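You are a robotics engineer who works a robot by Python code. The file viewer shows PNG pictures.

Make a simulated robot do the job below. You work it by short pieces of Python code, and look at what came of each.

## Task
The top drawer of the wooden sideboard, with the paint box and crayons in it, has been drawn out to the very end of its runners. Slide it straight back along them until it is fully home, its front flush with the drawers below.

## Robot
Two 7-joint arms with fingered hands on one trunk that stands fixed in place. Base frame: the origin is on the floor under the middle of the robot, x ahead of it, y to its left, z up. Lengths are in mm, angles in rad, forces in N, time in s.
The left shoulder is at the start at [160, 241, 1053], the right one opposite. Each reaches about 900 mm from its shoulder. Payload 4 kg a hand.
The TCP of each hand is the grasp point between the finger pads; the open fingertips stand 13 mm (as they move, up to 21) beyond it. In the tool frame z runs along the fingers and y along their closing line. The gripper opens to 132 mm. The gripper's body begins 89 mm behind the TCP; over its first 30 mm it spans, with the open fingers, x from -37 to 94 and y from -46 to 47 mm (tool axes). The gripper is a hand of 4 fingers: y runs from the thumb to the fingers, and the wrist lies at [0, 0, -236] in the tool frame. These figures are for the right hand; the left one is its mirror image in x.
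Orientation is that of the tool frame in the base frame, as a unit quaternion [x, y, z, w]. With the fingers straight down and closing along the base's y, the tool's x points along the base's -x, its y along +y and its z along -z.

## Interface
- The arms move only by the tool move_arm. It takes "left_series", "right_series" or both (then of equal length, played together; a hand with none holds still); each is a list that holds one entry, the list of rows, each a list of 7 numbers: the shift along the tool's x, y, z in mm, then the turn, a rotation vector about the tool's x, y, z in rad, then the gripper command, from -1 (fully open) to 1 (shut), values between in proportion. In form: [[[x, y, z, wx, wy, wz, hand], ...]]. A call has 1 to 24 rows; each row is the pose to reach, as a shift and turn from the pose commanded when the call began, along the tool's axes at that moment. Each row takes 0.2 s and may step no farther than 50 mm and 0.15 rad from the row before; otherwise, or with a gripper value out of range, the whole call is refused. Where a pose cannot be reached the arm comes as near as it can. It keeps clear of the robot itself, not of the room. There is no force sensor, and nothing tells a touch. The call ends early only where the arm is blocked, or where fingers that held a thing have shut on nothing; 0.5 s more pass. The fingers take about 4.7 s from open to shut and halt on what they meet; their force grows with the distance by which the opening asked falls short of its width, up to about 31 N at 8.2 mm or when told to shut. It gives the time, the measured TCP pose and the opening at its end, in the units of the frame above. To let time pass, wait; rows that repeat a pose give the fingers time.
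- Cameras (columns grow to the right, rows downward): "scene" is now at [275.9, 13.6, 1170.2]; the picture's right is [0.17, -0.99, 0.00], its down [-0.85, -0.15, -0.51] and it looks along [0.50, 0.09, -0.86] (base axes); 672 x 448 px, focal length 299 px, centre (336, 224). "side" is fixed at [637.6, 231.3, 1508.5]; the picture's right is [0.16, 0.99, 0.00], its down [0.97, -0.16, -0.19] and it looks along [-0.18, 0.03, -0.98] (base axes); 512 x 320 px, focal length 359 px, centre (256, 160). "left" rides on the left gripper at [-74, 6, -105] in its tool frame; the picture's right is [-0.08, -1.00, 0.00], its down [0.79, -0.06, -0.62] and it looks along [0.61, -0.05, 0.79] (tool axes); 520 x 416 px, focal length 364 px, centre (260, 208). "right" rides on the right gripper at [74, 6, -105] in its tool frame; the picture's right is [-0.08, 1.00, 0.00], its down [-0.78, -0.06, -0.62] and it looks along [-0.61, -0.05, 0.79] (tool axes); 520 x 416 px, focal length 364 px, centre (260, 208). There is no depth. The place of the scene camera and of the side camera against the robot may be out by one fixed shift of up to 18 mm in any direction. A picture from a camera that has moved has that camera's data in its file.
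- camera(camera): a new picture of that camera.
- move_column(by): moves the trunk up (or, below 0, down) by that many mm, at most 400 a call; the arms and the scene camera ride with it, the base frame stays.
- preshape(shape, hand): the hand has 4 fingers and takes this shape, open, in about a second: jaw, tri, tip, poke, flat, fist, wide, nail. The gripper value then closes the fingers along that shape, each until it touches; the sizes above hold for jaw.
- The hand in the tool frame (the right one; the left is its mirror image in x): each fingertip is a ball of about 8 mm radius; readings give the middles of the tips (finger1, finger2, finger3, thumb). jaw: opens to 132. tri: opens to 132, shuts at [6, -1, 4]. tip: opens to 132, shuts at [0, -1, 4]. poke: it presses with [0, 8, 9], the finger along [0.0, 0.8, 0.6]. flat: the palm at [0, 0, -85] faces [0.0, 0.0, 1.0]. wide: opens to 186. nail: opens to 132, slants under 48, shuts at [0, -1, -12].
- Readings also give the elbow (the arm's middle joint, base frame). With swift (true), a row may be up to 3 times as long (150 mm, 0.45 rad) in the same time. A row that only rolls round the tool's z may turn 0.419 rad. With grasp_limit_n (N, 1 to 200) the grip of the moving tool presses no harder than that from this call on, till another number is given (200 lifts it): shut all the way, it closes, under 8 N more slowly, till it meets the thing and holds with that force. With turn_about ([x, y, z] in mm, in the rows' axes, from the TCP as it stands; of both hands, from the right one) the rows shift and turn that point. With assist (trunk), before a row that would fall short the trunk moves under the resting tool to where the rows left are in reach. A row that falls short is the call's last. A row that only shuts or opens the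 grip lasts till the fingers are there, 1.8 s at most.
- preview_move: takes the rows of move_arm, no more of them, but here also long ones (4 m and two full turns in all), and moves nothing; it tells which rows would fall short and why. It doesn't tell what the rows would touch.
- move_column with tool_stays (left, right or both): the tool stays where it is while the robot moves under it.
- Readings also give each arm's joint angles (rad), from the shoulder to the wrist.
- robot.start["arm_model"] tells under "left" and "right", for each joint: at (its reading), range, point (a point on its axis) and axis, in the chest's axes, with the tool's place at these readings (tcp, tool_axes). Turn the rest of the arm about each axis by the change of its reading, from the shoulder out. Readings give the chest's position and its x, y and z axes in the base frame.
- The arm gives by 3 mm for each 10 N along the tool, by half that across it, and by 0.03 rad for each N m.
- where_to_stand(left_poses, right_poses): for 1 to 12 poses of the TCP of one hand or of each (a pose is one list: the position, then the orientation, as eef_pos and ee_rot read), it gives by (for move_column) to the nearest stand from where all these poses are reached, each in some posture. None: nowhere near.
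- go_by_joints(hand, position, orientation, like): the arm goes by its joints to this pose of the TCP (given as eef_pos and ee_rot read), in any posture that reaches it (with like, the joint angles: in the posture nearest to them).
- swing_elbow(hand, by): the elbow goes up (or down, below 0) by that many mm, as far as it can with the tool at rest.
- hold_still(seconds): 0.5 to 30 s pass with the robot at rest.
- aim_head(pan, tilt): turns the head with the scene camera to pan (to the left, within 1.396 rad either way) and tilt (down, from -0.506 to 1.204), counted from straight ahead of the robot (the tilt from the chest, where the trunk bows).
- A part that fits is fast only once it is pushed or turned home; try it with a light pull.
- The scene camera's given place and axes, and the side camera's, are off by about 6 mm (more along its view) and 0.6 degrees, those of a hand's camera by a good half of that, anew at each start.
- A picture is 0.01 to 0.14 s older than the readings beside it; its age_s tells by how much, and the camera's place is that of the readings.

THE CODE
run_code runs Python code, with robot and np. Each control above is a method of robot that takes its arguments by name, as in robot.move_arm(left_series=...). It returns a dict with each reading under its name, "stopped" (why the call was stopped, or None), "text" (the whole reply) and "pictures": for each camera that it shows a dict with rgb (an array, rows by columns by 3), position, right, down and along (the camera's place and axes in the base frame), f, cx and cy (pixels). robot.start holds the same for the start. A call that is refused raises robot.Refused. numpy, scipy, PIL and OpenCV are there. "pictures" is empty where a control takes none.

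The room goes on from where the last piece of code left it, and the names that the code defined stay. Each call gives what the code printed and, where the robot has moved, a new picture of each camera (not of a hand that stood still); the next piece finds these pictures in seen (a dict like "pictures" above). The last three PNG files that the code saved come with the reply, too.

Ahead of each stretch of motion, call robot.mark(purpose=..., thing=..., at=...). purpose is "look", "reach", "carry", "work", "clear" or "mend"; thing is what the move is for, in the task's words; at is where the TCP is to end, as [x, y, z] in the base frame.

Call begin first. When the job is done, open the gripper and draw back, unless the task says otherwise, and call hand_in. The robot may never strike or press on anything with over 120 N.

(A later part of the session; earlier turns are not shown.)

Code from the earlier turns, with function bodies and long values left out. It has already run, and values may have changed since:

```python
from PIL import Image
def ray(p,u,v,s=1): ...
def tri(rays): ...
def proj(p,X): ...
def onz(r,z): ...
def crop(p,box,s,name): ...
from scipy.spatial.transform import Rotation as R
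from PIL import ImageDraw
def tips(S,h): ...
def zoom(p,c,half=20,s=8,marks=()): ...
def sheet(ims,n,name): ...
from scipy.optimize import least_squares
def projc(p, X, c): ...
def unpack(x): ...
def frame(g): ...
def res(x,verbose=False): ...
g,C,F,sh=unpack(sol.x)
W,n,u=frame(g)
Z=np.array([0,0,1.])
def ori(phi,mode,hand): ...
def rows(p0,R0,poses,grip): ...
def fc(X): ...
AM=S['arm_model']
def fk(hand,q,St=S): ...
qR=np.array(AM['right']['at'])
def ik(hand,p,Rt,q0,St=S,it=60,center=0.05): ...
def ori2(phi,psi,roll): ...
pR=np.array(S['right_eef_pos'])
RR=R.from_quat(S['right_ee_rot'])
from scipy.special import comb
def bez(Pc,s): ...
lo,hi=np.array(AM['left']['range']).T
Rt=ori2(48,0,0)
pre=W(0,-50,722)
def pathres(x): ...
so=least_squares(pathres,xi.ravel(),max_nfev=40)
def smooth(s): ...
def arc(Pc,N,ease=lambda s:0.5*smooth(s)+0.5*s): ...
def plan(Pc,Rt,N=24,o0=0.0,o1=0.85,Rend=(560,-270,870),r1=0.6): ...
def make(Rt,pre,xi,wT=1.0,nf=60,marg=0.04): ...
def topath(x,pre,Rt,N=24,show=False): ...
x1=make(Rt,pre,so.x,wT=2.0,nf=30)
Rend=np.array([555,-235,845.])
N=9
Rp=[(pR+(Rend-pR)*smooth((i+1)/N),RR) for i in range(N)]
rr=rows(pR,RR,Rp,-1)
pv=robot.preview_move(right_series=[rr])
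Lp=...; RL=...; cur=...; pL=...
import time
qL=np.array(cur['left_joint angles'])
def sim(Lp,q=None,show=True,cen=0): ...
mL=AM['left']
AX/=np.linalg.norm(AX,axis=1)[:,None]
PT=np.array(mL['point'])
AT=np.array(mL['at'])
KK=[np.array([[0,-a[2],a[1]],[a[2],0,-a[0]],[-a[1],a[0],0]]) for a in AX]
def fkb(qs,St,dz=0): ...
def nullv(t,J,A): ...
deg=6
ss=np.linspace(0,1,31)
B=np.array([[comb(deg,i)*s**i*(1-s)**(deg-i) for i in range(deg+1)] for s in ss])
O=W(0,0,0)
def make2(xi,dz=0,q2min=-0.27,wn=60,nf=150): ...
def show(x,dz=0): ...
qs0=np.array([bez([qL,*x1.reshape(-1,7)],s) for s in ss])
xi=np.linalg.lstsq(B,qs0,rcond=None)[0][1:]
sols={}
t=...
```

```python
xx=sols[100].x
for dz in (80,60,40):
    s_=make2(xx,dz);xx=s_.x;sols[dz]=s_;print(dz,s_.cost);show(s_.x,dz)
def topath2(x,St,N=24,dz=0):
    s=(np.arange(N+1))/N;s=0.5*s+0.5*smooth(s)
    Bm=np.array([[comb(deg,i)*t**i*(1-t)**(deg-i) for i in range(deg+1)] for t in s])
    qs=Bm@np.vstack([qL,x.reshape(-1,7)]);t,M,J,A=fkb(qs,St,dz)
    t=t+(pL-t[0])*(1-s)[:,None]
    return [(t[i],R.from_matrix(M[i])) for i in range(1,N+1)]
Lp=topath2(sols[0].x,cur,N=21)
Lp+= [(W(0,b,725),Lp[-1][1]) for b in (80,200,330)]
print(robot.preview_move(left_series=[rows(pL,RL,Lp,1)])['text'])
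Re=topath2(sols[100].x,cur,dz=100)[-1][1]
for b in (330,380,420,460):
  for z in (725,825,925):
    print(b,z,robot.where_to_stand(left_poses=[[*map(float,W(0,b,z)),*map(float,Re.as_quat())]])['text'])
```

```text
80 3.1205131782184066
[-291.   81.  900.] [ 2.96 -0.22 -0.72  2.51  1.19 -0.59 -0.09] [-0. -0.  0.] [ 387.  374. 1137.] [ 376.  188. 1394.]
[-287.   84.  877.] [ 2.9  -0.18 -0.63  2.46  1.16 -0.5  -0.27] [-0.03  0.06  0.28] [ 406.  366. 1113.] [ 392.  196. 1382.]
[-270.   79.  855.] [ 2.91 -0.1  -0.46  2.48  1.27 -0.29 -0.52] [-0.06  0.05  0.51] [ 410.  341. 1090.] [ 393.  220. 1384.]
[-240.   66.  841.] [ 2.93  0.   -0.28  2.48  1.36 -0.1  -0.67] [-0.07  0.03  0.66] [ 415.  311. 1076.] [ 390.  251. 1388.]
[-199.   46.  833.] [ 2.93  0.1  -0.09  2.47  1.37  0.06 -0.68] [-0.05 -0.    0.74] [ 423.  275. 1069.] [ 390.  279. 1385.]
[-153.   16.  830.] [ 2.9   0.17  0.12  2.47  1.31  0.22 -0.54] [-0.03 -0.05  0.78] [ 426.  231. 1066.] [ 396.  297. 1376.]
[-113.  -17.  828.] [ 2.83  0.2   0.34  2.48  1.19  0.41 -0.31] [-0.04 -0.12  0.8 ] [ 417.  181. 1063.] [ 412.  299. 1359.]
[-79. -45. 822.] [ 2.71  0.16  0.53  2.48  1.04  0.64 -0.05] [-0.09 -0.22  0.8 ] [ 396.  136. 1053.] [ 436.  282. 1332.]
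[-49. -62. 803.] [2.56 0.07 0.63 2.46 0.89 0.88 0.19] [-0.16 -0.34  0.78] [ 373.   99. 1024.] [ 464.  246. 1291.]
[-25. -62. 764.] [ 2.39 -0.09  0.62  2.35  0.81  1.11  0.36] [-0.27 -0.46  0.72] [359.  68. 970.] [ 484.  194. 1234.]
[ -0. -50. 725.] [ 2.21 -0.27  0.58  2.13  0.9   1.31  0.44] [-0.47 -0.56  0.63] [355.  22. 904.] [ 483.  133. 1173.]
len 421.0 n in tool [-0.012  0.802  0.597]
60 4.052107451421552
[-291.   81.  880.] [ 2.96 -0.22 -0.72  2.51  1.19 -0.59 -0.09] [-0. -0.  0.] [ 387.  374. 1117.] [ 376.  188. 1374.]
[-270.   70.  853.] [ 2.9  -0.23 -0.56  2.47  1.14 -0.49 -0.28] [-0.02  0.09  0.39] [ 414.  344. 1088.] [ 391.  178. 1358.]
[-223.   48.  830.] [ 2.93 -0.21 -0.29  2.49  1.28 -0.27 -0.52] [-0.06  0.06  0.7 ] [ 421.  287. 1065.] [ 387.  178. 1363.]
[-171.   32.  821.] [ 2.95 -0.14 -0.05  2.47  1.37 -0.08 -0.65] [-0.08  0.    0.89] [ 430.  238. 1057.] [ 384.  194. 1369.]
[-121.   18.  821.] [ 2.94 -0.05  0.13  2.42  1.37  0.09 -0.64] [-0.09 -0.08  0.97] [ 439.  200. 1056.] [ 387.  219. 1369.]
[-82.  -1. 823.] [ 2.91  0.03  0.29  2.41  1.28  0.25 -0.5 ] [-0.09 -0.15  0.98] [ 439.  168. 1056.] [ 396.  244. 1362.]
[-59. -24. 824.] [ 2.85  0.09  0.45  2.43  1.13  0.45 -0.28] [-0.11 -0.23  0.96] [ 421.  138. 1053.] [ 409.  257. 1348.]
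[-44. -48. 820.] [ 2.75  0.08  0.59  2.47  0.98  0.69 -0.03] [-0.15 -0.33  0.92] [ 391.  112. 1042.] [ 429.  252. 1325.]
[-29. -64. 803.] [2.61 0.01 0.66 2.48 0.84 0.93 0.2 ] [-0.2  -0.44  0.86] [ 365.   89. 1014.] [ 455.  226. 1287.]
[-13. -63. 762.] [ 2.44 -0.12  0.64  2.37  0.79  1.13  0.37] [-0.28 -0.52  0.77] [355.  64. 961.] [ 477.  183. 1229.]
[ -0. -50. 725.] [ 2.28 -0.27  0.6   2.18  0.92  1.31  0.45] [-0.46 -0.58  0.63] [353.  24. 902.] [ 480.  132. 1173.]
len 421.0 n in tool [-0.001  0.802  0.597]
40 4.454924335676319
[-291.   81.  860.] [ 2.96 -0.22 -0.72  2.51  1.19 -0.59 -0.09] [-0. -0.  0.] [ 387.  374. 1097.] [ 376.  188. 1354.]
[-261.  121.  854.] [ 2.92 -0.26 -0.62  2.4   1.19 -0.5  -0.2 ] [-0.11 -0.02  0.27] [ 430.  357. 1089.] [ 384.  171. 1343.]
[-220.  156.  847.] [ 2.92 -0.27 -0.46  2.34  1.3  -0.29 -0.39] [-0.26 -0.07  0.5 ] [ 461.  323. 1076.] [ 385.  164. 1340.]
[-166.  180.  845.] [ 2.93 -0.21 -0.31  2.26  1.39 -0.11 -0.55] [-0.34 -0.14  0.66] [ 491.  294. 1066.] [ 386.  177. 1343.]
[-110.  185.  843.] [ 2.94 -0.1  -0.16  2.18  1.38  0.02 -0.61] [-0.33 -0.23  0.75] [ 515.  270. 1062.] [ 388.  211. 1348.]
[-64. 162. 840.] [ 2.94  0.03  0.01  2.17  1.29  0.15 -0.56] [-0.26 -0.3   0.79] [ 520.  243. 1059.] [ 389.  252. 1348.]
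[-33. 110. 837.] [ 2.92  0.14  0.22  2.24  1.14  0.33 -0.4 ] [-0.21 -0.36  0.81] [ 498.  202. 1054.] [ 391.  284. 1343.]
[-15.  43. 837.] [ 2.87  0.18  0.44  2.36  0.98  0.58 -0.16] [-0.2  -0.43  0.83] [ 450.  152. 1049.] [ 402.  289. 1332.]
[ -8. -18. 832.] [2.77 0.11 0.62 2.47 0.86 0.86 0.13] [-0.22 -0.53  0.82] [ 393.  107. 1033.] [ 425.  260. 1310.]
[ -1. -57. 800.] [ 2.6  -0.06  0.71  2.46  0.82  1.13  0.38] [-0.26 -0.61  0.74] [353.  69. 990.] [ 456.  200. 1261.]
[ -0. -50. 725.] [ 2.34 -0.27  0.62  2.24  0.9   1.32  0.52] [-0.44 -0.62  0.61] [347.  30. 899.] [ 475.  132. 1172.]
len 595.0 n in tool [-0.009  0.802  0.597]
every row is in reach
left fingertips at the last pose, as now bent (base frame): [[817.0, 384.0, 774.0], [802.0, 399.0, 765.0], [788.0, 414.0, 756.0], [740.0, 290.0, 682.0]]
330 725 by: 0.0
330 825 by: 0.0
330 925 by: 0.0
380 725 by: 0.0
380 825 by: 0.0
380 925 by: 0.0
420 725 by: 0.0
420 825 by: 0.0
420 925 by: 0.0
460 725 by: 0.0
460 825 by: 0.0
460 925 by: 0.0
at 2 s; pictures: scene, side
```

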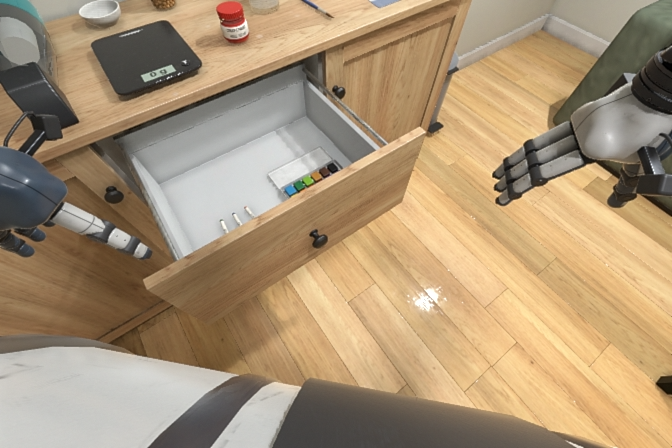

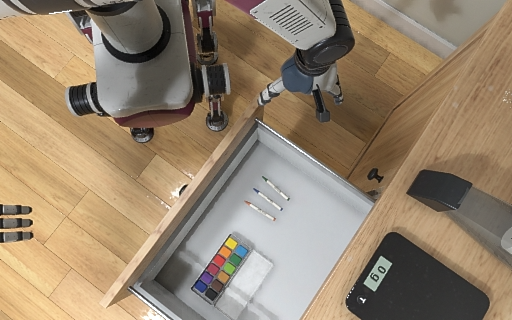

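```python
def make3(xi,St,dz=0,q2min=-0.27,wn=60,nf=200,nz=0.82,goal=(0,-50,720),clr=42):
    def pr(x):
        qs=B@np.vstack([qL,x.reshape(-1,7)]);t,M,J,A=fkb(qs,St,dz);r=[]
        nv=nullv(t,J,A);dq=np.diff(qs,axis=0)
        r.append(((nv[1:]+nv[:-1])/2*dq).sum(1)*wn)
        op=75-65*np.clip(ss*1.1-0.15,0,1);need=np.interp(ss,[0,.15,.8,1],[34,clr,clr,36])
        for px,sg in ((23,1),(-23,1),(0,-1)):
            X=t+M[:,:,0]*px+M[:,:,1]*(sg*op)[:,None]+M[:,:,2]*8
            b=(X-O)@n;z=X[:,2]
            d=np.where((b<0)|(z>776),np.hypot(np.maximum(-b,0),np.maximum(z-776,0)),-np.minimum(b,776-z))
            r.append(np.maximum(0,need-d)*0.15)
        r.append((np.maximum(0,qs-(hi-0.04*np.minimum(1,ss*4)[:,None]))*30).ravel());r.append((np.maximum(0,lo+0.1-qs)*10).ravel());r.append(np.maximum(0,q2min-qs[:,1])*30)
        r.append(dq.ravel()*2);r.append(np.diff(t,axis=0).ravel()/50);r.append(np.diff(M,axis=0).ravel()*3)
        r.append((fc(t[-1])-goal)/[4,2,2])
        nt=n@M[-1]
        r.append([max(0,nz-nt[2])*60,max(0,-nt[1])*10,nt[0]*5.0,M[-1][2,0]*1.5])
        return np.concatenate(r)
    return least_squares(pr,xi.ravel(),max_nfev=nf)
s3={}
for dz in (80,100):
  for nz in (0.76,0.83):
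    s_=make3(sols[dz].x,cur,dz,nz=nz);s3[dz,nz]=s_;print(dz,nz,s_.cost);show(s_.x,dz)
```

```text
80 0.76 4.307099756604155
[-291.   81.  900.] [ 2.96 -0.22 -0.72  2.51  1.19 -0.59 -0.09] [-0. -0.  0.] [ 387.  374. 1137.] [ 376.  188. 1394.]
[-281.   83.  872.] [ 2.89 -0.17 -0.6   2.46  1.17 -0.49 -0.3 ] [-0.02  0.06  0.32] [ 410.  363. 1108.] [ 395.  199. 1380.]
[-257.   76.  850.] [ 2.91 -0.09 -0.42  2.46  1.26 -0.28 -0.57] [-0.04  0.04  0.59] [ 416.  335. 1086.] [ 394.  224. 1384.]
[-217.   64.  836.] [ 2.93  0.05 -0.23  2.45  1.33 -0.09 -0.74] [-0.03 -0.01  0.77] [ 425.  305. 1072.] [ 391.  265. 1386.]
[-166.   44.  828.] [ 2.91  0.19 -0.02  2.43  1.3   0.09 -0.76] [ 0.01 -0.07  0.89] [ 436.  270. 1064.] [ 392.  308. 1377.]
[-115.   18.  827.] [ 2.85  0.3   0.21  2.42  1.18  0.29 -0.64] [ 0.02 -0.15  0.96] [ 439.  226. 1061.] [ 402.  335. 1357.]
[-71. -11. 828.] [ 2.74  0.32  0.44  2.44  1.    0.54 -0.4 ] [-0.04 -0.25  1.  ] [ 424.  174. 1057.] [ 424.  336. 1331.]
[-36. -42. 824.] [ 2.59  0.24  0.63  2.47  0.82  0.85 -0.12] [-0.13 -0.4   0.98] [ 391.  125. 1042.] [ 455.  306. 1296.]
[-15. -67. 803.] [2.41 0.08 0.71 2.45 0.7  1.18 0.14] [-0.21 -0.54  0.9 ] [ 353.   85. 1004.] [ 484.  249. 1244.]
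[ -7. -69. 761.] [ 2.21 -0.12  0.68  2.31  0.72  1.46  0.32] [-0.38 -0.63  0.78] [329.  46. 940.] [ 495.  182. 1175.]
[ -0. -50. 720.] [ 2.01 -0.27  0.64  1.99  0.95  1.65  0.33] [-0.68 -0.63  0.59] [338. -15. 865.] [ 484.  131. 1108.]
len 450.0 n in tool [0.004 0.652 0.758]
80 0.83 4.808856632201346
[-291.   81.  900.] [ 2.96 -0.22 -0.72  2.51  1.19 -0.59 -0.09] [-0. -0.  0.] [ 387.  374. 1137.] [ 376.  188. 1394.]
[-278.   87.  869.] [ 2.89 -0.17 -0.59  2.44  1.17 -0.47 -0.32] [-0.02  0.06  0.35] [ 414.  362. 1105.] [ 397.  199. 1378.]
[-249.   83.  850.] [ 2.91 -0.09 -0.4   2.45  1.26 -0.26 -0.58] [-0.06  0.03  0.63] [ 422.  331. 1085.] [ 394.  223. 1383.]
[-202.   70.  836.] [ 2.93  0.07 -0.2   2.43  1.31 -0.07 -0.76] [-0.03 -0.03  0.82] [ 433.  301. 1072.] [ 390.  271. 1386.]
[-146.   49.  828.] [ 2.9   0.25  0.02  2.4   1.25  0.12 -0.78] [ 0.02 -0.12  0.95] [ 445.  267. 1063.] [ 393.  324. 1371.]
[-96.  28. 826.] [ 2.81  0.36  0.26  2.4   1.09  0.35 -0.65] [ 0.   -0.22  1.02] [ 446.  224. 1057.] [ 405.  355. 1345.]
[-56.   6. 825.] [ 2.68  0.36  0.48  2.43  0.89  0.67 -0.4 ] [-0.11 -0.33  1.05] [ 425.  172. 1049.] [ 431.  348. 1314.]
[-23. -27. 823.] [ 2.52  0.23  0.64  2.47  0.71  1.04 -0.1 ] [-0.23 -0.5   1.01] [ 383.  120. 1028.] [ 466.  302. 1275.]
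[ -5. -61. 807.] [2.33 0.03 0.72 2.45 0.63 1.39 0.16] [-0.32 -0.66  0.92] [337.  77. 988.] [ 492.  232. 1218.]
[ -1. -67. 768.] [ 2.12 -0.16  0.69  2.28  0.71  1.66  0.3 ] [-0.49 -0.73  0.78] [313.  33. 924.] [ 495.  169. 1147.]
[ -0. -50. 720.] [ 1.91 -0.27  0.66  1.91  0.94  1.81  0.29] [-0.79 -0.67  0.56] [330. -30. 844.] [ 479.  130. 1075.]
len 464.0 n in tool [0.011 0.561 0.828]
100 0.76 4.149150490947946
[-291.   81.  920.] [ 2.96 -0.22 -0.72  2.51  1.19 -0.59 -0.09] [-0. -0.  0.] [ 387.  374. 1157.] [ 376.  188. 1414.]
[-286.   82.  892.] [ 2.9  -0.15 -0.61  2.46  1.16 -0.48 -0.32] [-0.01  0.06  0.32] [ 406.  368. 1128.] [ 394.  206. 1401.]
[-266.   75.  870.] [ 2.92 -0.05 -0.44  2.48  1.26 -0.27 -0.59] [-0.03  0.04  0.58] [ 408.  343. 1106.] [ 391.  238. 1406.]
[-228.   62.  851.] [ 2.92  0.11 -0.25  2.46  1.32 -0.07 -0.76] [-0.    0.    0.75] [ 419.  316. 1088.] [ 391.  286. 1403.]
[-178.   43.  836.] [ 2.87  0.26 -0.03  2.43  1.28  0.12 -0.77] [ 0.04 -0.06  0.86] [ 433.  282. 1072.] [ 397.  332. 1384.]
[-130.   20.  828.] [ 2.78  0.36  0.2   2.41  1.14  0.34 -0.62] [ 0.03 -0.12  0.92] [ 437.  236. 1062.] [ 412.  356. 1356.]
[-89.  -6. 825.] [ 2.66  0.36  0.43  2.44  0.96  0.61 -0.36] [-0.05 -0.22  0.95] [ 420.  182. 1056.] [ 435.  349. 1327.]
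[-54. -37. 823.] [ 2.51  0.25  0.61  2.47  0.8   0.93 -0.08] [-0.16 -0.37  0.94] [ 384.  130. 1042.] [ 466.  309. 1292.]
[-30. -64. 806.] [2.34 0.07 0.69 2.44 0.71 1.24 0.16] [-0.25 -0.51  0.87] [ 347.   86. 1008.] [ 491.  246. 1242.]
[-15. -67. 764.] [ 2.15 -0.12  0.66  2.27  0.75  1.48  0.3 ] [-0.42 -0.6   0.77] [328.  42. 944.] [ 497.  180. 1175.]
[ -0. -50. 720.] [ 1.96 -0.27  0.62  1.93  0.94  1.64  0.29] [-0.7 -0.6  0.6] [341. -18. 867.] [ 482.  131. 1110.]
len 446.0 n in tool [0.004 0.652 0.758]
100 0.83 4.615948965656318
[-291.   81.  920.] [ 2.96 -0.22 -0.72  2.51  1.19 -0.59 -0.09] [-0. -0.  0.] [ 387.  374. 1157.] [ 376.  188. 1414.]
[-284.   86.  890.] [ 2.89 -0.15 -0.61  2.45  1.16 -0.47 -0.33] [-0.02  0.06  0.34] [ 409.  367. 1125.] [ 396.  207. 1400.]
[-261.   81.  870.] [ 2.92 -0.04 -0.43  2.46  1.26 -0.25 -0.61] [-0.04  0.03  0.61] [ 414.  342. 1106.] [ 392.  239. 1406.]
[-217.   67.  850.] [ 2.92  0.13 -0.22  2.44  1.3  -0.05 -0.78] [-0.   -0.02  0.8 ] [ 425.  314. 1086.] [ 390.  293. 1402.]
[-163.   47.  835.] [ 2.86  0.31  0.01  2.4   1.22  0.15 -0.78] [ 0.04 -0.1   0.91] [ 440.  279. 1070.] [ 397.  345. 1378.]
[-115.   28.  826.] [ 2.75  0.4   0.25  2.4   1.06  0.4  -0.62] [ 0.01 -0.17  0.98] [ 441.  233. 1059.] [ 414.  369. 1345.]
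[-76.   6. 823.] [ 2.61  0.38  0.47  2.43  0.86  0.72 -0.35] [-0.12 -0.29  1.  ] [ 419.  178. 1049.] [ 442.  356. 1312.]
[-42. -27. 822.] [ 2.45  0.24  0.63  2.47  0.7   1.08 -0.07] [-0.24 -0.46  0.97] [ 375.  125. 1030.] [ 475.  304. 1273.]
[-21. -60. 808.] [2.27 0.03 0.7  2.44 0.64 1.43 0.17] [-0.34 -0.61  0.89] [332.  79. 993.] [ 497.  233. 1217.]
[-10. -66. 768.] [ 2.07 -0.15  0.67  2.23  0.72  1.67  0.29] [-0.52 -0.69  0.77] [312.  31. 926.] [ 495.  170. 1146.]
[ -0. -50. 720.] [ 1.86 -0.27  0.64  1.85  0.91  1.8   0.26] [-0.8  -0.65  0.57] [332. -32. 845.] [ 476.  131. 1077.]
len 455.0 n in tool [0.01  0.561 0.828]
at 2 s; pictures: none, as the robot has not moved
```

```python
robot.mark(purpose='reach',thing='top drawer',at=W(0,-50,720).tolist())
cur=robot.move_column(by=80);print(cur['text'])
pL=np.array(cur['left_eef_pos']);RL=R.from_quat(cur['left_ee_rot']);qL=np.array(cur['left_joint angles'])
s_=make3(s3[80,0.76].x,cur,0,nz=0.78);show(s_.x)
Lp=topath2(s_.x,cur,N=21)
Lp+= [(W(0,b,720),Lp[-1][1]) for b in (80,200,335)]
print(robot.preview_move(left_series=[rows(pL,RL,Lp,1)])['text'])
```

```text
time: 4.0
left_eef_pos: [388.2, 374.4, 900.1]
left_ee_rot: [0.0, 1.0, -0.002, -0.003]
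left_gripper_width: 131.8
left_shape: jaw
left_fingertips: [[-22.8, 74.1, 4.9], [-0.8, 74.2, 4.8], [23.6, 73.7, 5.5], [0.9, -75.9, 3.7]]
left_joint angles: [2.772, -0.049, -0.527, 2.332, 0.791, -0.449, 0.396]
left_elbow: [307.9, 240.0, 1416.0]
right_eef_pos: [556.8, -236.7, 922.7]
right_ee_rot: [0.0, 1.0, 0.0, 0.0]
right_gripper_width: 131.7
right_shape: jaw
right_fingertips: [[23.5, 74.0, 4.9], [-0.4, 74.2, 4.6], [-23.2, 74.4, 5.1], [0.2, -74.9, 3.5]]
right_joint angles: [2.632, 0.298, 0.286, 1.815, -0.613, -0.764, -1.07]
right_elbow: [337.8, -335.0, 1371.5]
trunk travel left (down, up): [-153.0, 198.0]
chest position: [81.9, -0.5, 1141.5]
chest axes: [[0.9799, 0.0001, -0.1997], [0.0, 1.0, 0.0003], [0.1997, -0.0003, 0.9799]]
head pan, tilt: [0.171, 1.035]
[-290.   81.  899.] [ 2.77 -0.05 -0.53  2.33  0.79 -0.45  0.4 ] [-0. -0. -0.] [ 389.  375. 1136.] [ 309.  239. 1412.]
[-252.   71.  882.] [ 2.8   0.08 -0.36  2.37  0.84 -0.24  0.28] [ 0.03 -0.1   0.12] [ 387.  348. 1117.] [ 301.  279. 1416.]
[-212.   58.  863.] [ 2.78  0.25 -0.17  2.4   0.84  0.01  0.2 ] [ 0.04 -0.19  0.24] [ 386.  317. 1095.] [ 303.  330. 1402.]
[-175.   45.  845.] [2.7  0.4  0.01 2.41 0.75 0.25 0.18] [ 0.04 -0.28  0.36] [ 384.  287. 1073.] [ 316.  374. 1372.]
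[-140.   34.  832.] [2.57 0.47 0.18 2.43 0.61 0.5  0.22] [-0.   -0.38  0.45] [ 376.  255. 1052.] [ 338.  392. 1337.]
[-107.   19.  826.] [2.43 0.44 0.33 2.46 0.5  0.77 0.31] [-0.07 -0.51  0.52] [ 361.  215. 1033.] [ 369.  377. 1307.]
[-75.  -8. 826.] [2.3  0.3  0.47 2.47 0.46 1.05 0.41] [-0.15 -0.63  0.57] [ 336.  167. 1015.] [ 402.  330. 1281.]
[-50. -40. 822.] [2.19 0.11 0.57 2.45 0.51 1.31 0.49] [-0.25 -0.74  0.6 ] [309. 118. 993.] [ 426.  262. 1252.]
[-33. -61. 805.] [ 2.07 -0.07  0.62  2.35  0.64  1.49  0.51] [-0.37 -0.79  0.6 ] [293.  71. 961.] [ 435.  200. 1215.]
[-17. -62. 768.] [ 1.94 -0.19  0.62  2.15  0.78  1.55  0.46] [-0.52 -0.77  0.56] [301.  27. 914.] [ 435.  159. 1171.]
[ -0. -50. 720.] [ 1.8  -0.27  0.56  1.88  0.88  1.56  0.37] [-0.66 -0.73  0.52] [325.  -9. 854.] [ 428.  133. 1120.]
len 417.0 n in tool [-0.005  0.627  0.779]
every row is in reach
left fingertips at the last pose, as now bent (base frame): [[806.0, 386.0, 782.0], [791.0, 401.0, 772.0], [776.0, 415.0, 762.0], [760.0, 298.0, 667.0]]
at 4 s; pictures: scene, right, left, side
```

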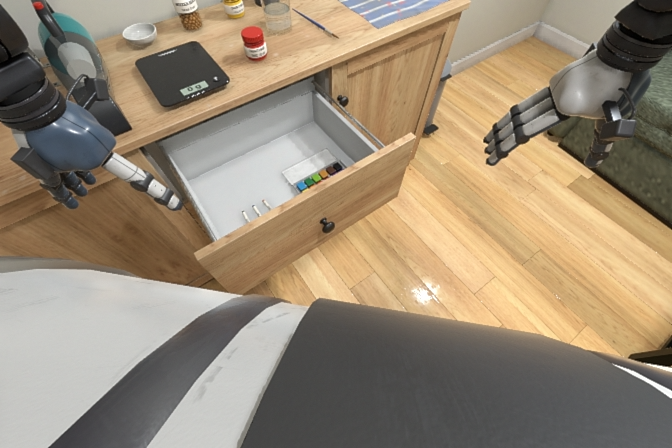

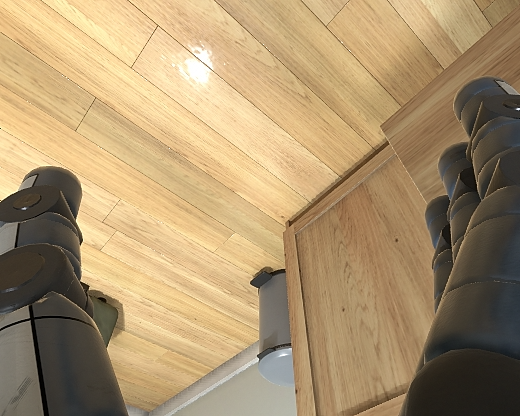

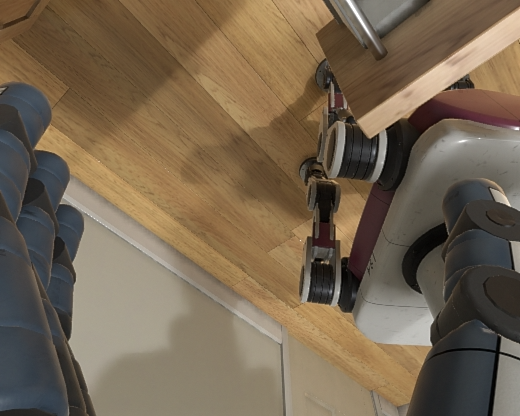

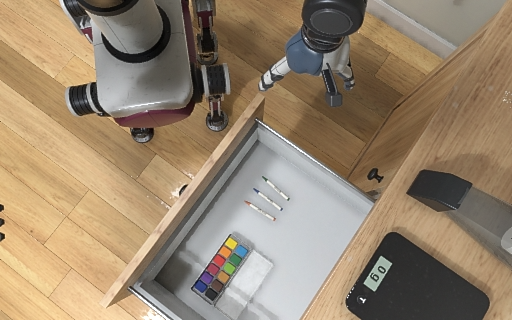

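```python
P1=dict(seen)
Lp=topath2(s_.x,cur,N=24)
for i,(p,Rr) in enumerate(Lp):
    op=max(9,75-66*max(0,(i+1)*0.2-0.5)/4.7);ds=[]
    for pt in ([23,op,8],[-23,op,8],[0,-op,8]):
        a,b,z=fc(p+Rr.apply(pt));ds.append(np.hypot(max(-b,0),max(z-776,0))-8)
    print(i+1,fc(p).round(),round(min(ds)),end=' | ')
rr=rows(pL,RL,Lp,1)
pv=robot.preview_move(left_series=[rr]);print(pv['text'])
if 'every row is in reach' in pv['text']:
    robot.mark(purpose='reach',thing='top drawer',at=Lp[-1][0].tolist())
    cur=robot.move_arm(left_series=[rr]);print(cur['text'])
    cmdp,cmdR=Lp[-1]
    print(fc(cur['left_eef_pos']),fc(cmdp),(cmdR.inv()*R.from_quat(cur['left_ee_rot'])).as_rotvec())
```

```text
1 [-282.   79.  896.] 103 | 2 [-271.   77.  891.] 97 | 3 [-258.   74.  885.] 90 | 4 [-244.   70.  879.] 82 | 5 [-228.   65.  871.] 74 | 6 [-211.   58.  863.] 66 | 7 [-193.   52.  855.] 57 | 8 [-176.   46.  846.] 49 | 9 [-159.   40.  839.] 42 | 10 [-142.   35.  833.] 37 | 11 [-124.   28.  829.] 35 | 12 [-107.   19.  826.] 34 | 13 [-89.   6. 826.] 35 | 14 [-74.  -9. 826.] 36 | 15 [-60. -26. 825.] 37 | 16 [-49. -41. 822.] 35 | 17 [-41. -53. 816.] 34 | 18 [-33. -60. 806.] 33 | 19 [-26. -64. 793.] 31 | 20 [-20. -63. 778.] 30 | 21 [-15. -60. 761.] 30 | 22 [-10. -56. 744.] 28 | 23 [ -5. -52. 730.] 27 | 24 [ -0. -50. 720.] 27 | every row is in reach
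left fingertips at the last pose, as now bent (base frame): [[533.0, 114.0, 780.0], [519.0, 128.0, 770.0], [504.0, 143.0, 760.0], [488.0, 26.0, 665.0]]
time: 9.2
left_eef_pos: [500.9, 77.0, 721.9]
left_ee_rot: [0.244, 0.85, 0.313, 0.347]
left_gripper_width: 0.3
left_shape: jaw
left_fingertips: [[-22.4, 4.0, 6.4], [0.3, 5.1, 5.2], [23.0, 4.5, 6.1], [-0.1, -12.0, 5.0]]
left_joint angles: [1.758, -0.222, 0.604, 1.876, 0.836, 1.614, 0.326]
left_elbow: [432.8, 149.8, 1105.7]
right_eef_pos: [556.1, -234.9, 924.5]
right_ee_rot: [0.0, 1.0, 0.0, 0.0]
right_gripper_width: 131.7
right_shape: jaw
right_fingertips: [[23.5, 74.0, 4.9], [-0.4, 74.2, 4.6], [-23.2, 74.4, 5.1], [0.2, -74.9, 3.5]]
right_joint angles: [2.637, 0.298, 0.286, 1.815, -0.611, -0.77, -1.07]
right_elbow: [342.3, -333.8, 1371.0]
left joints allow a turn about the tool's z of: [0.175, -4.538]
trunk travel left (down, up): [-153.0, 198.0]
chest position: [82.3, -0.1, 1141.2]
chest axes: [[0.9798, 0.0, -0.1998], [0.0, 1.0, -0.0001], [0.1998, 0.0001, 0.9798]]
head pan, tilt: [0.171, 1.035]
[ -0.188 -49.027 721.9  ] [ -0.087 -50.072 720.036] [-0.004 -0.003 -0.003]
at 9 s; pictures: scene, left, side
```

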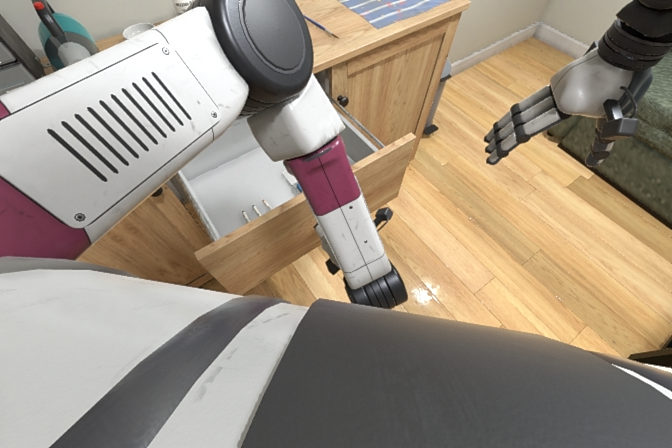

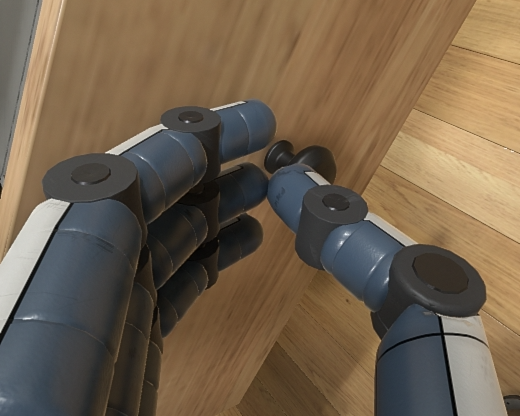

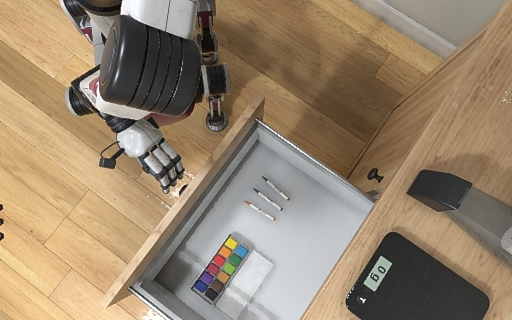

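```python
P2=dict(seen)
def rayc(p,uv,c):
    M=np.array([p['right'],p['down'],p['along']])
    xy0=(np.array(uv,float)-[p['cx']-.5,p['cy']-.5])/p['f'];xy=xy0.copy()
    for _ in range(5):xy=xy0/(1+c[6]*(xy@xy))
    d=M.T@R.from_rotvec(c[3:6]).inv().apply([*xy,1])
    return p['position']+M.T@c[:3],d/np.linalg.norm(d)
pm=np.array(cur['left_eef_pos']);Rm=R.from_quat(cur['left_ee_rot']);nt=Rm.inv().apply(n);zt_=Rm.inv().apply(Z);print(nt,zt_)
for nm,uv,xp in [('pip',(90,174),-33),('pip edge',(43,182),-32),('dip',(190,117),-32),('dip edge',(162,115),-31),('dip edge2',(180,107),-31),('tip',(251,124),-23),('th1',(440,270),-12),('th2',(337,202),-11)]:
    o,d=rayc(P2['left'],uv,C['left']);o=Rm.inv().apply(o-pm);d=Rm.inv().apply(d);X=o+d*(xp-o[0])/d[0]
    print(nm,X.round(1),'b',(X@nt).round(1),'z',(X@zt_).round(1))
print([ (np.array(t)@nt+8).round(1) for t in cur['left_fingertips']])
def overlay(p,c,b,name,s=2,extra=()):
    im=Image.fromarray(p['rgb']);im=im.resize((im.width*s,im.height*s),Image.BICUBIC);d=ImageDraw.Draw(im);w=g['W']/2;zt=g['zt'];zb=zt-g['H']
    L=[(W(-w,b,zt),W(w,b,zt)),(W(-w,b+g['T'],zt),W(w,b+g['T'],zt)),(W(-w,b,zb),W(w,b,zb)),(W(-w,b,zt),W(-w,b,zb)),(W(w,b,zt),W(w,b,zb)),(W(0,b,g['kz']),W(0,b-g['kd'],g['kz'])),*extra]
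    for A,B_ in L:
        for t in np.linspace(0,1,40):
            X=A+(B_-A)*t
            if (X-p['position'])@p['along']>20:
                q=(projc(p,X,c)+.5)*s;d.ellipse([q[0]-1,q[1]-1,q[0]+1,q[1]+1],fill='cyan')
    im.save(name)
overlay(P2['left'],C['left'],0,'c1.png')
```

```text
[-0.005  0.624  0.781] [-0.437  0.701 -0.563]
pip [-33.   35.8 -40.7] b -9.2 z 62.5
pip edge [-32.   43.9 -43. ] b -6.0 z 69.0
dip [-32.   21.2  -9.4] b 6.1 z 34.2
dip edge [-31.   29.1  -7.4] b 12.6 z 38.1
dip edge2 [-31.   25.3  -1.2] b 15.1 z 32.0
tip [-23.    4.7   8.2] b 9.5 z 8.7
th1 [-12.  -42.4 -40.9] b -58.3 z -1.4
th2 [-11.  -22.1 -14.7] b -25.2 z -2.4
[np.float64(15.6), np.float64(15.2), np.float64(15.5), np.float64(4.4)]
at 9 s; pictures: c1.png
```

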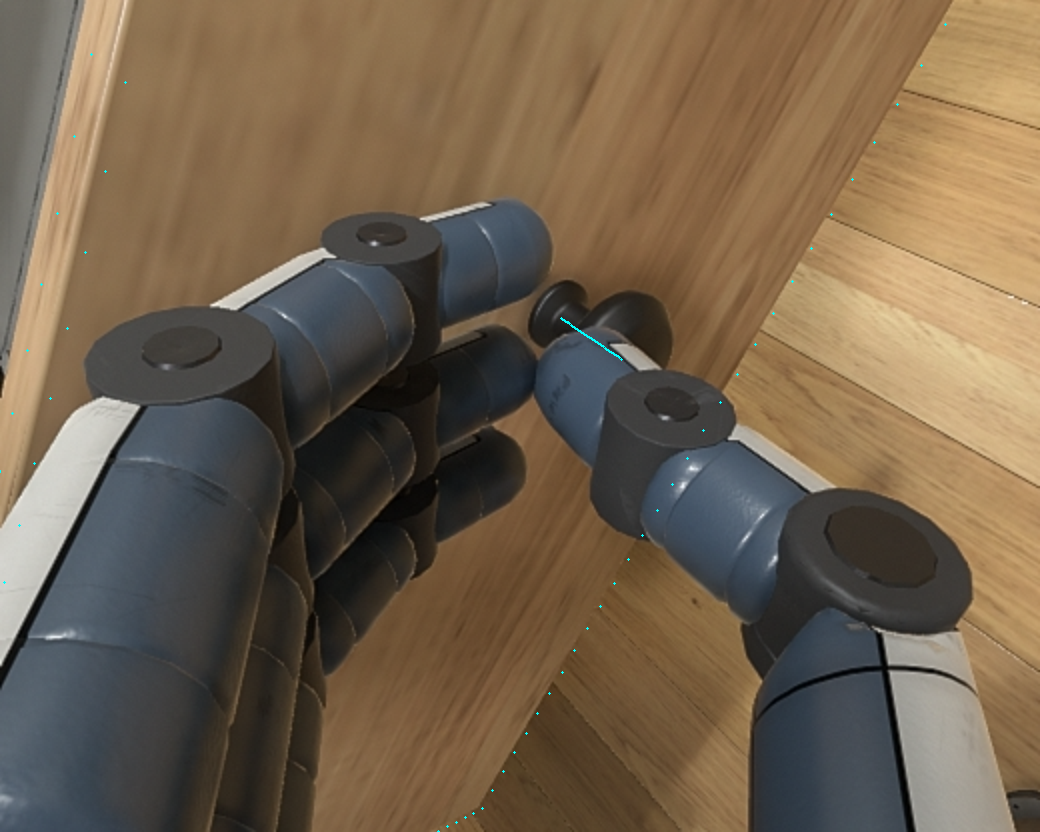

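```python
ntc=cmdR.inv().apply(n);want=np.array([0,0.53,0.848]);want/=np.linalg.norm(want)
ax=np.cross(want,ntc);dv=ax/np.linalg.norm(ax)*np.arcsin(np.linalg.norm(ax))
Rp_=cmdR*R.from_rotvec(dv);print(Rp_.inv().apply(n),Rp_.inv().apply(Z))
N=7;ZP=711
Lq=[]
for i in range(N):
    s=(i+1)/N;b=-50+50*(0.5*s+0.5*smooth(s));k=smooth((b+50)/30)
    Lq.append((W(0,b,720+(ZP-720)*k),cmdR*R.from_rotvec(dv*k)))
pv=robot.preview_move(left_series=[rows(cmdp,cmdR,Lq+[(W(0,b,ZP),Rp_) for b in np.linspace(25,340,15)],1)]);print(pv['text'])
if 'every row is in reach' in pv['text']:
    robot.mark(purpose='work',thing='top drawer',at=W(0,322,ZP).tolist())
    cur=robot.move_arm(left_series=[rows(cmdp,cmdR,Lq,1)]);print(cur['text'])
    cmdp,cmdR=Lq[-1]
    print(fc(cur['left_eef_pos']),fc(cmdp),(cmdR.inv()*R.from_quat(cur['left_ee_rot'])).as_rotvec())
```

```text
[0.    0.53  0.848] [-0.434  0.764 -0.478]
every row is in reach
left fingertips at the last pose, as now bent (base frame): [[796.0, 342.0, 724.0], [781.0, 358.0, 715.0], [767.0, 372.0, 704.0], [778.0, 346.0, 703.0]]
time: 11.1
left_eef_pos: [531.0, 106.5, 712.2]
left_ee_rot: [0.227, 0.828, 0.365, 0.361]
left_gripper_width: 0.3
left_shape: jaw
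left_fingertips: [[-23.0, 2.2, 4.7], [-0.2, 3.0, 4.0], [23.3, 2.5, 4.1], [0.5, -10.5, 3.0]]
left_joint angles: [1.719, -0.22, 0.524, 1.768, 0.831, 1.628, 0.302]
left_elbow: [430.7, 152.1, 1094.2]
right_eef_pos: [555.7, -236.4, 924.1]
right_ee_rot: [0.0, 1.0, 0.0, 0.001]
right_gripper_width: 131.7
right_shape: jaw
right_fingertips: [[23.5, 74.0, 4.9], [-0.4, 74.2, 4.6], [-23.2, 74.4, 5.1], [0.2, -74.9, 3.5]]
right_joint angles: [2.635, 0.3, 0.286, 1.815, -0.611, -0.77, -1.07]
right_elbow: [342.3, -333.8, 1371.0]
left joints allow a turn about the tool's z of: [0.175, -4.363]
trunk travel left (down, up): [-153.0, 198.0]
chest position: [81.2, -1.1, 1142.7]
chest axes: [[0.98, 0.0001, -0.1988], [0.0, 1.0, 0.0006], [0.1988, -0.0006, 0.98]]
head pan, tilt: [0.171, 1.035]
[  0.273  -6.884 712.2  ] [  0.   0. 711.] [-0.005 -0.001  0.003]
at 11 s; pictures: scene, left, side
```

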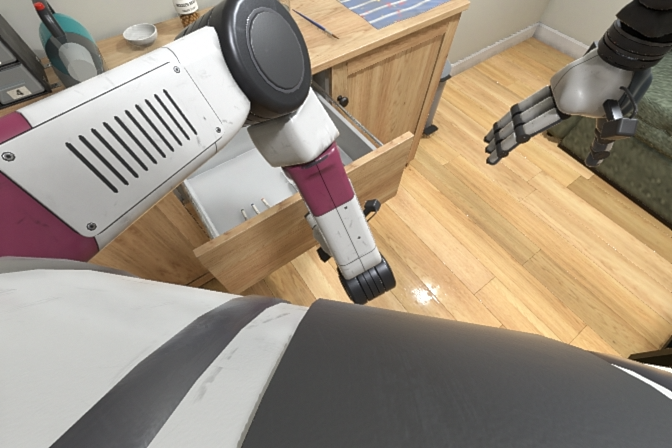

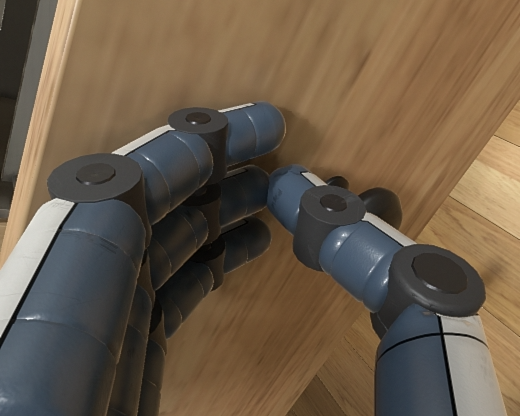

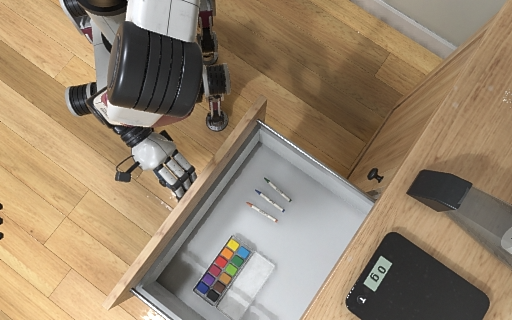

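```python
import cv2
P3=dict(seen)
def shift(a,b,c,h=14,sr=12,guess=(0,0)):
    A=cv2.resize(a['rgb'],None,fx=4,fy=4,interpolation=cv2.INTER_CUBIC);B_=cv2.resize(b['rgb'],None,fx=4,fy=4,interpolation=cv2.INTER_CUBIC)
    pad=400;A=cv2.copyMakeBorder(A,pad,pad,pad,pad,cv2.BORDER_REPLICATE);B_=cv2.copyMakeBorder(B_,pad,pad,pad,pad,cv2.BORDER_REPLICATE)
    x,y=c[0]*4+pad,c[1]*4+pad;h*=4;sr*=4;gx,gy=int(guess[0]*4),int(guess[1]*4)
    m=cv2.matchTemplate(B_[y+gy-h-sr:y+gy+h+sr,x+gx-h-sr:x+gx+h+sr],A[y-h:y+h,x-h:x+h],cv2.TM_CCOEFF_NORMED)
    _,v,_,l=cv2.minMaxLoc(m);return (np.array(l)-sr+[gx,gy])/4,round(v,2)
for nm,c,z,h in [('paint',(222,268),585,14),('crayons',(265,200),580,14),('cornerR',(110,296),775,9),('cornerL',(258,104),775,9),('scale',(377,273),815,14),('Lknob',(375,175),659,9)]:
    d,v=shift(P2['side'],P3['side'],c,h)
    print(nm,d,v,fc(onz(rayc(P3['side'],np.array(c)+d,C['side']),z))-fc(onz(rayc(P2['side'],c,C['side']),z)))
sheet([Image.fromarray(p['side']['rgb']).crop((80,80,420,320)).resize((1020,720),Image.BICUBIC) for p in (P2,P3)],1,'c1.png')
overlay(P3['left'],C['left'],6,'c2.png')
```

```text
paint [2.  1.5] 0.97 [-0.004  6.11   0.   ]
crayons [1.75 1.25] 0.96 [-0.     5.484  0.   ]
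cornerR [2.25 2.  ] 0.99 [0.296 5.853 0.   ]
cornerL [2.   1.75] 0.98 [0.705 5.718 0.   ]
scale [0. 0.] 1.0 [0. 0. 0.]
Lknob [0. 0.] 1.0 [0. 0. 0.]
at 11 s; pictures: c1.png, c2.png
```

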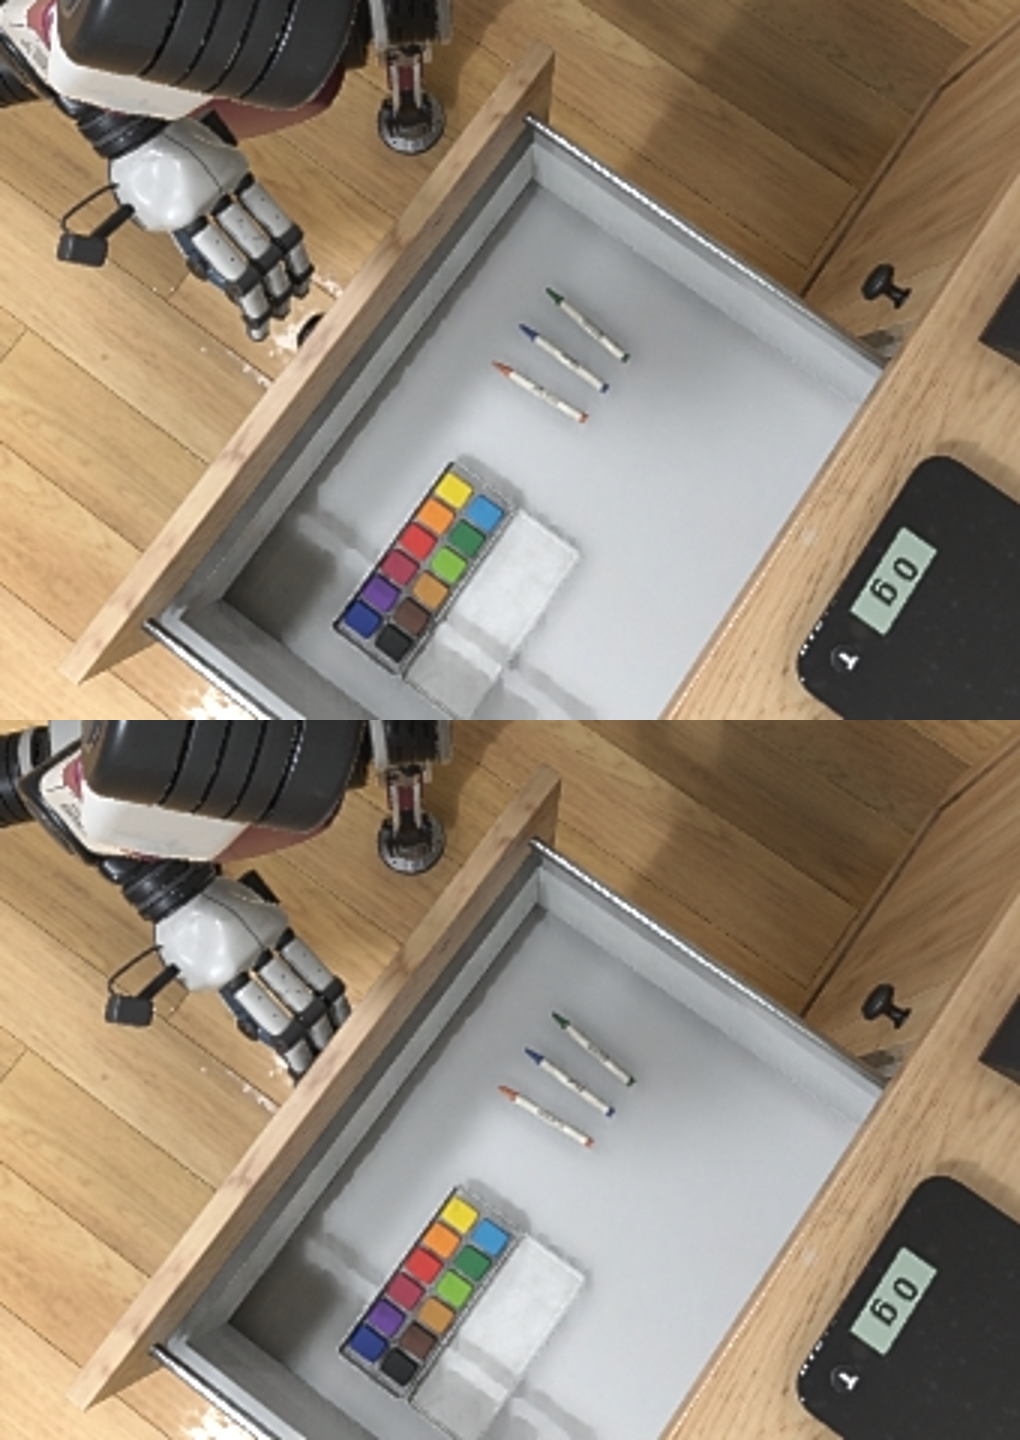

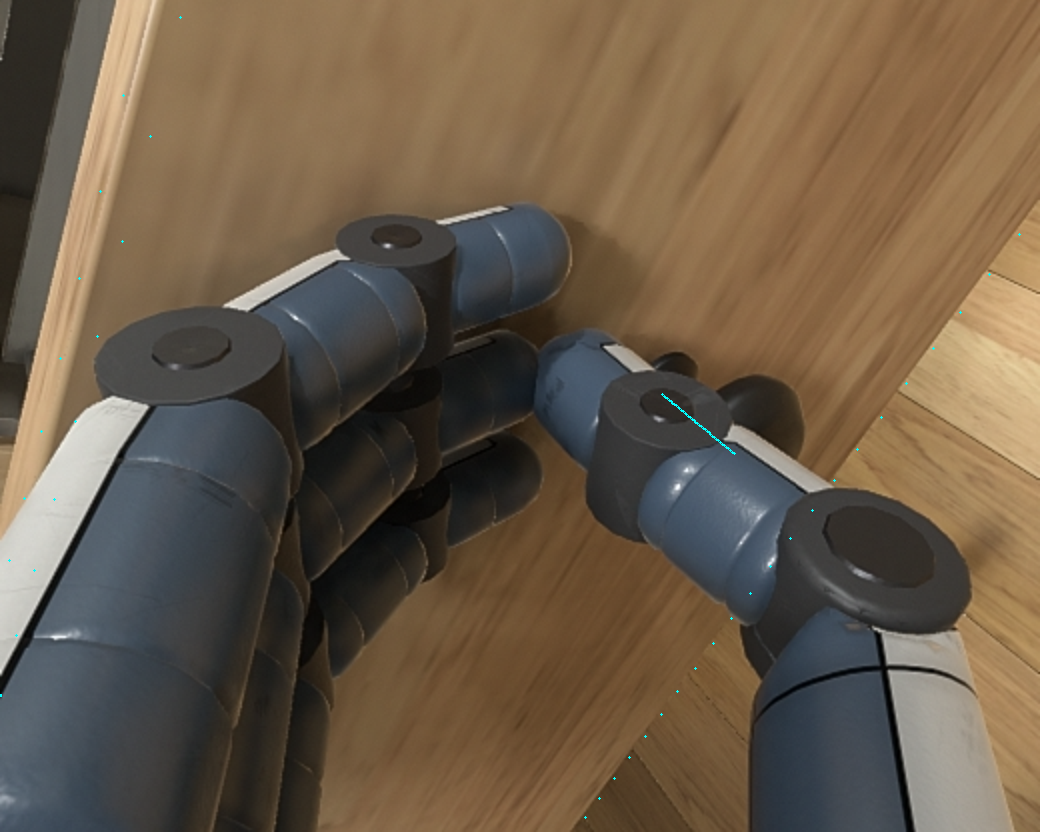

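```python
def push(bs):
    global cur,cmdp,cmdR
    Lq=[(W(0,b,ZP),Rp_) for b in bs]
    cur=robot.move_arm(left_series=[rows(cmdp,cmdR,Lq,1)]);cmdp,cmdR=Lq[-1]
    m=fc(cur['left_eef_pos']);lag=bs[-1]-m[1]
    print('t',cur['time'],'stopped',cur['stopped'],'meas',m,'lag',round(lag,1),'tips b',[round(fc(t)[1]+8,1) for t in tips(cur,'left')],cur['left_fingertips'])
    return lag
robot.mark(purpose='work',thing='top drawer',at=W(0,324,ZP).tolist())
lag=push([4,8,12])
if lag<10 and not cur['stopped']:
    N=24
    v=np.minimum(1,np.minimum(np.arange(1,N+1)/4,np.arange(N,0,-1)/6));bs=12+(316-12)*np.cumsum(v)/v.sum()
    lag=push(list(bs))
print(cur['text'])
```

```text
t 12.1 stopped None meas [ -0.776   6.764 712.1  ] lag 5.2 tips b [np.float64(18.7), np.float64(17.5), np.float64(18.3), np.float64(10.0)] [[-24.0, 1.3, 3.9], [-0.2, 1.2, 2.5], [23.7, -0.2, 4.2], [0.1, -11.9, 1.8]]
t 17.3 stopped None meas [ -0.794 310.396 713.   ] lag 5.6 tips b [np.float64(319.6), np.float64(320.0), np.float64(320.5), np.float64(312.8)] [[-23.9, -0.7, 1.9], [-0.2, 1.4, 1.0], [23.4, -0.2, 2.6], [0.3, -13.1, 1.5]]
time: 17.3
left_eef_pos: [754.4, 331.8, 713.0]
left_ee_rot: [0.227, 0.829, 0.364, 0.36]
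left_gripper_width: 4.2
left_shape: jaw
left_fingertips: [[-23.9, -0.7, 1.9], [-0.2, 1.4, 1.0], [23.4, -0.2, 2.6], [0.3, -13.1, 1.5]]
left_joint angles: [1.772, 0.15, 0.264, 1.271, 0.574, 0.925, 0.073]
left_elbow: [443.5, 283.6, 1105.9]
right_eef_pos: [556.0, -236.6, 924.5]
right_ee_rot: [0.0, 1.0, 0.0, 0.001]
right_gripper_width: 131.7
right_shape: jaw
right_fingertips: [[23.5, 74.0, 4.9], [-0.4, 74.2, 4.6], [-23.2, 74.4, 5.1], [0.2, -74.9, 3.5]]
right_joint angles: [2.637, 0.3, 0.286, 1.815, -0.611, -0.77, -1.072]
right_elbow: [342.3, -333.8, 1371.0]
left joints allow a turn about the tool's z of: [1.92, -4.363]
trunk travel left (down, up): [-153.0, 198.0]
chest position: [81.5, -0.9, 1142.6]
chest axes: [[0.98, 0.0001, -0.1992], [0.0, 1.0, 0.0004], [0.1992, -0.0004, 0.98]]
head pan, tilt: [0.171, 1.035]
at 17 s; pictures: scene, left, side
```

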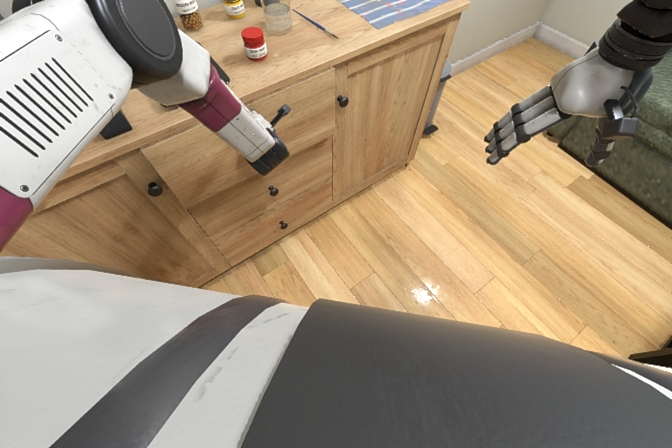

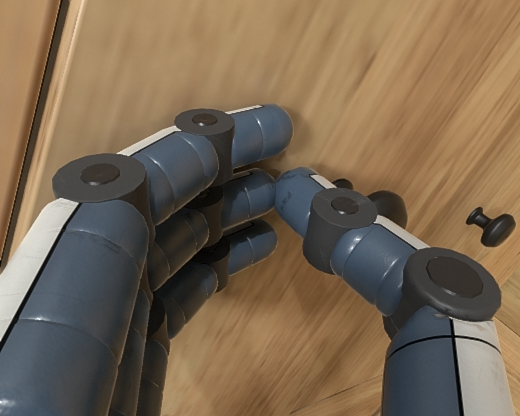

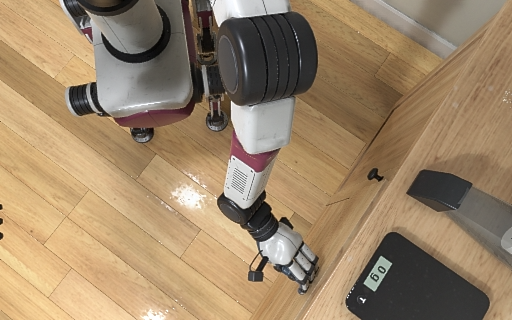

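```python
P4=dict(seen)
L_=g['L'];ex=[(W(-400,L_-g['ov'],z),W(400,L_-g['ov'],z)) for z in (g['ztop'],g['ztop']-g['tt'])]+[(W(0,L_,z),W(0,L_-g['kd'],z)) for z in (g['kz']-236,g['kz']-472)]
overlay(P4['left'],C['left'],321,'c1.png',extra=ex)
crop(P4['scene'],(120,40,380,280),4,'c2.png')
crop(P4['side'],(230,160,400,320),6,'c3.png')
```

```text
at 17 s; pictures: c1.png, c2.png, c3.png
```

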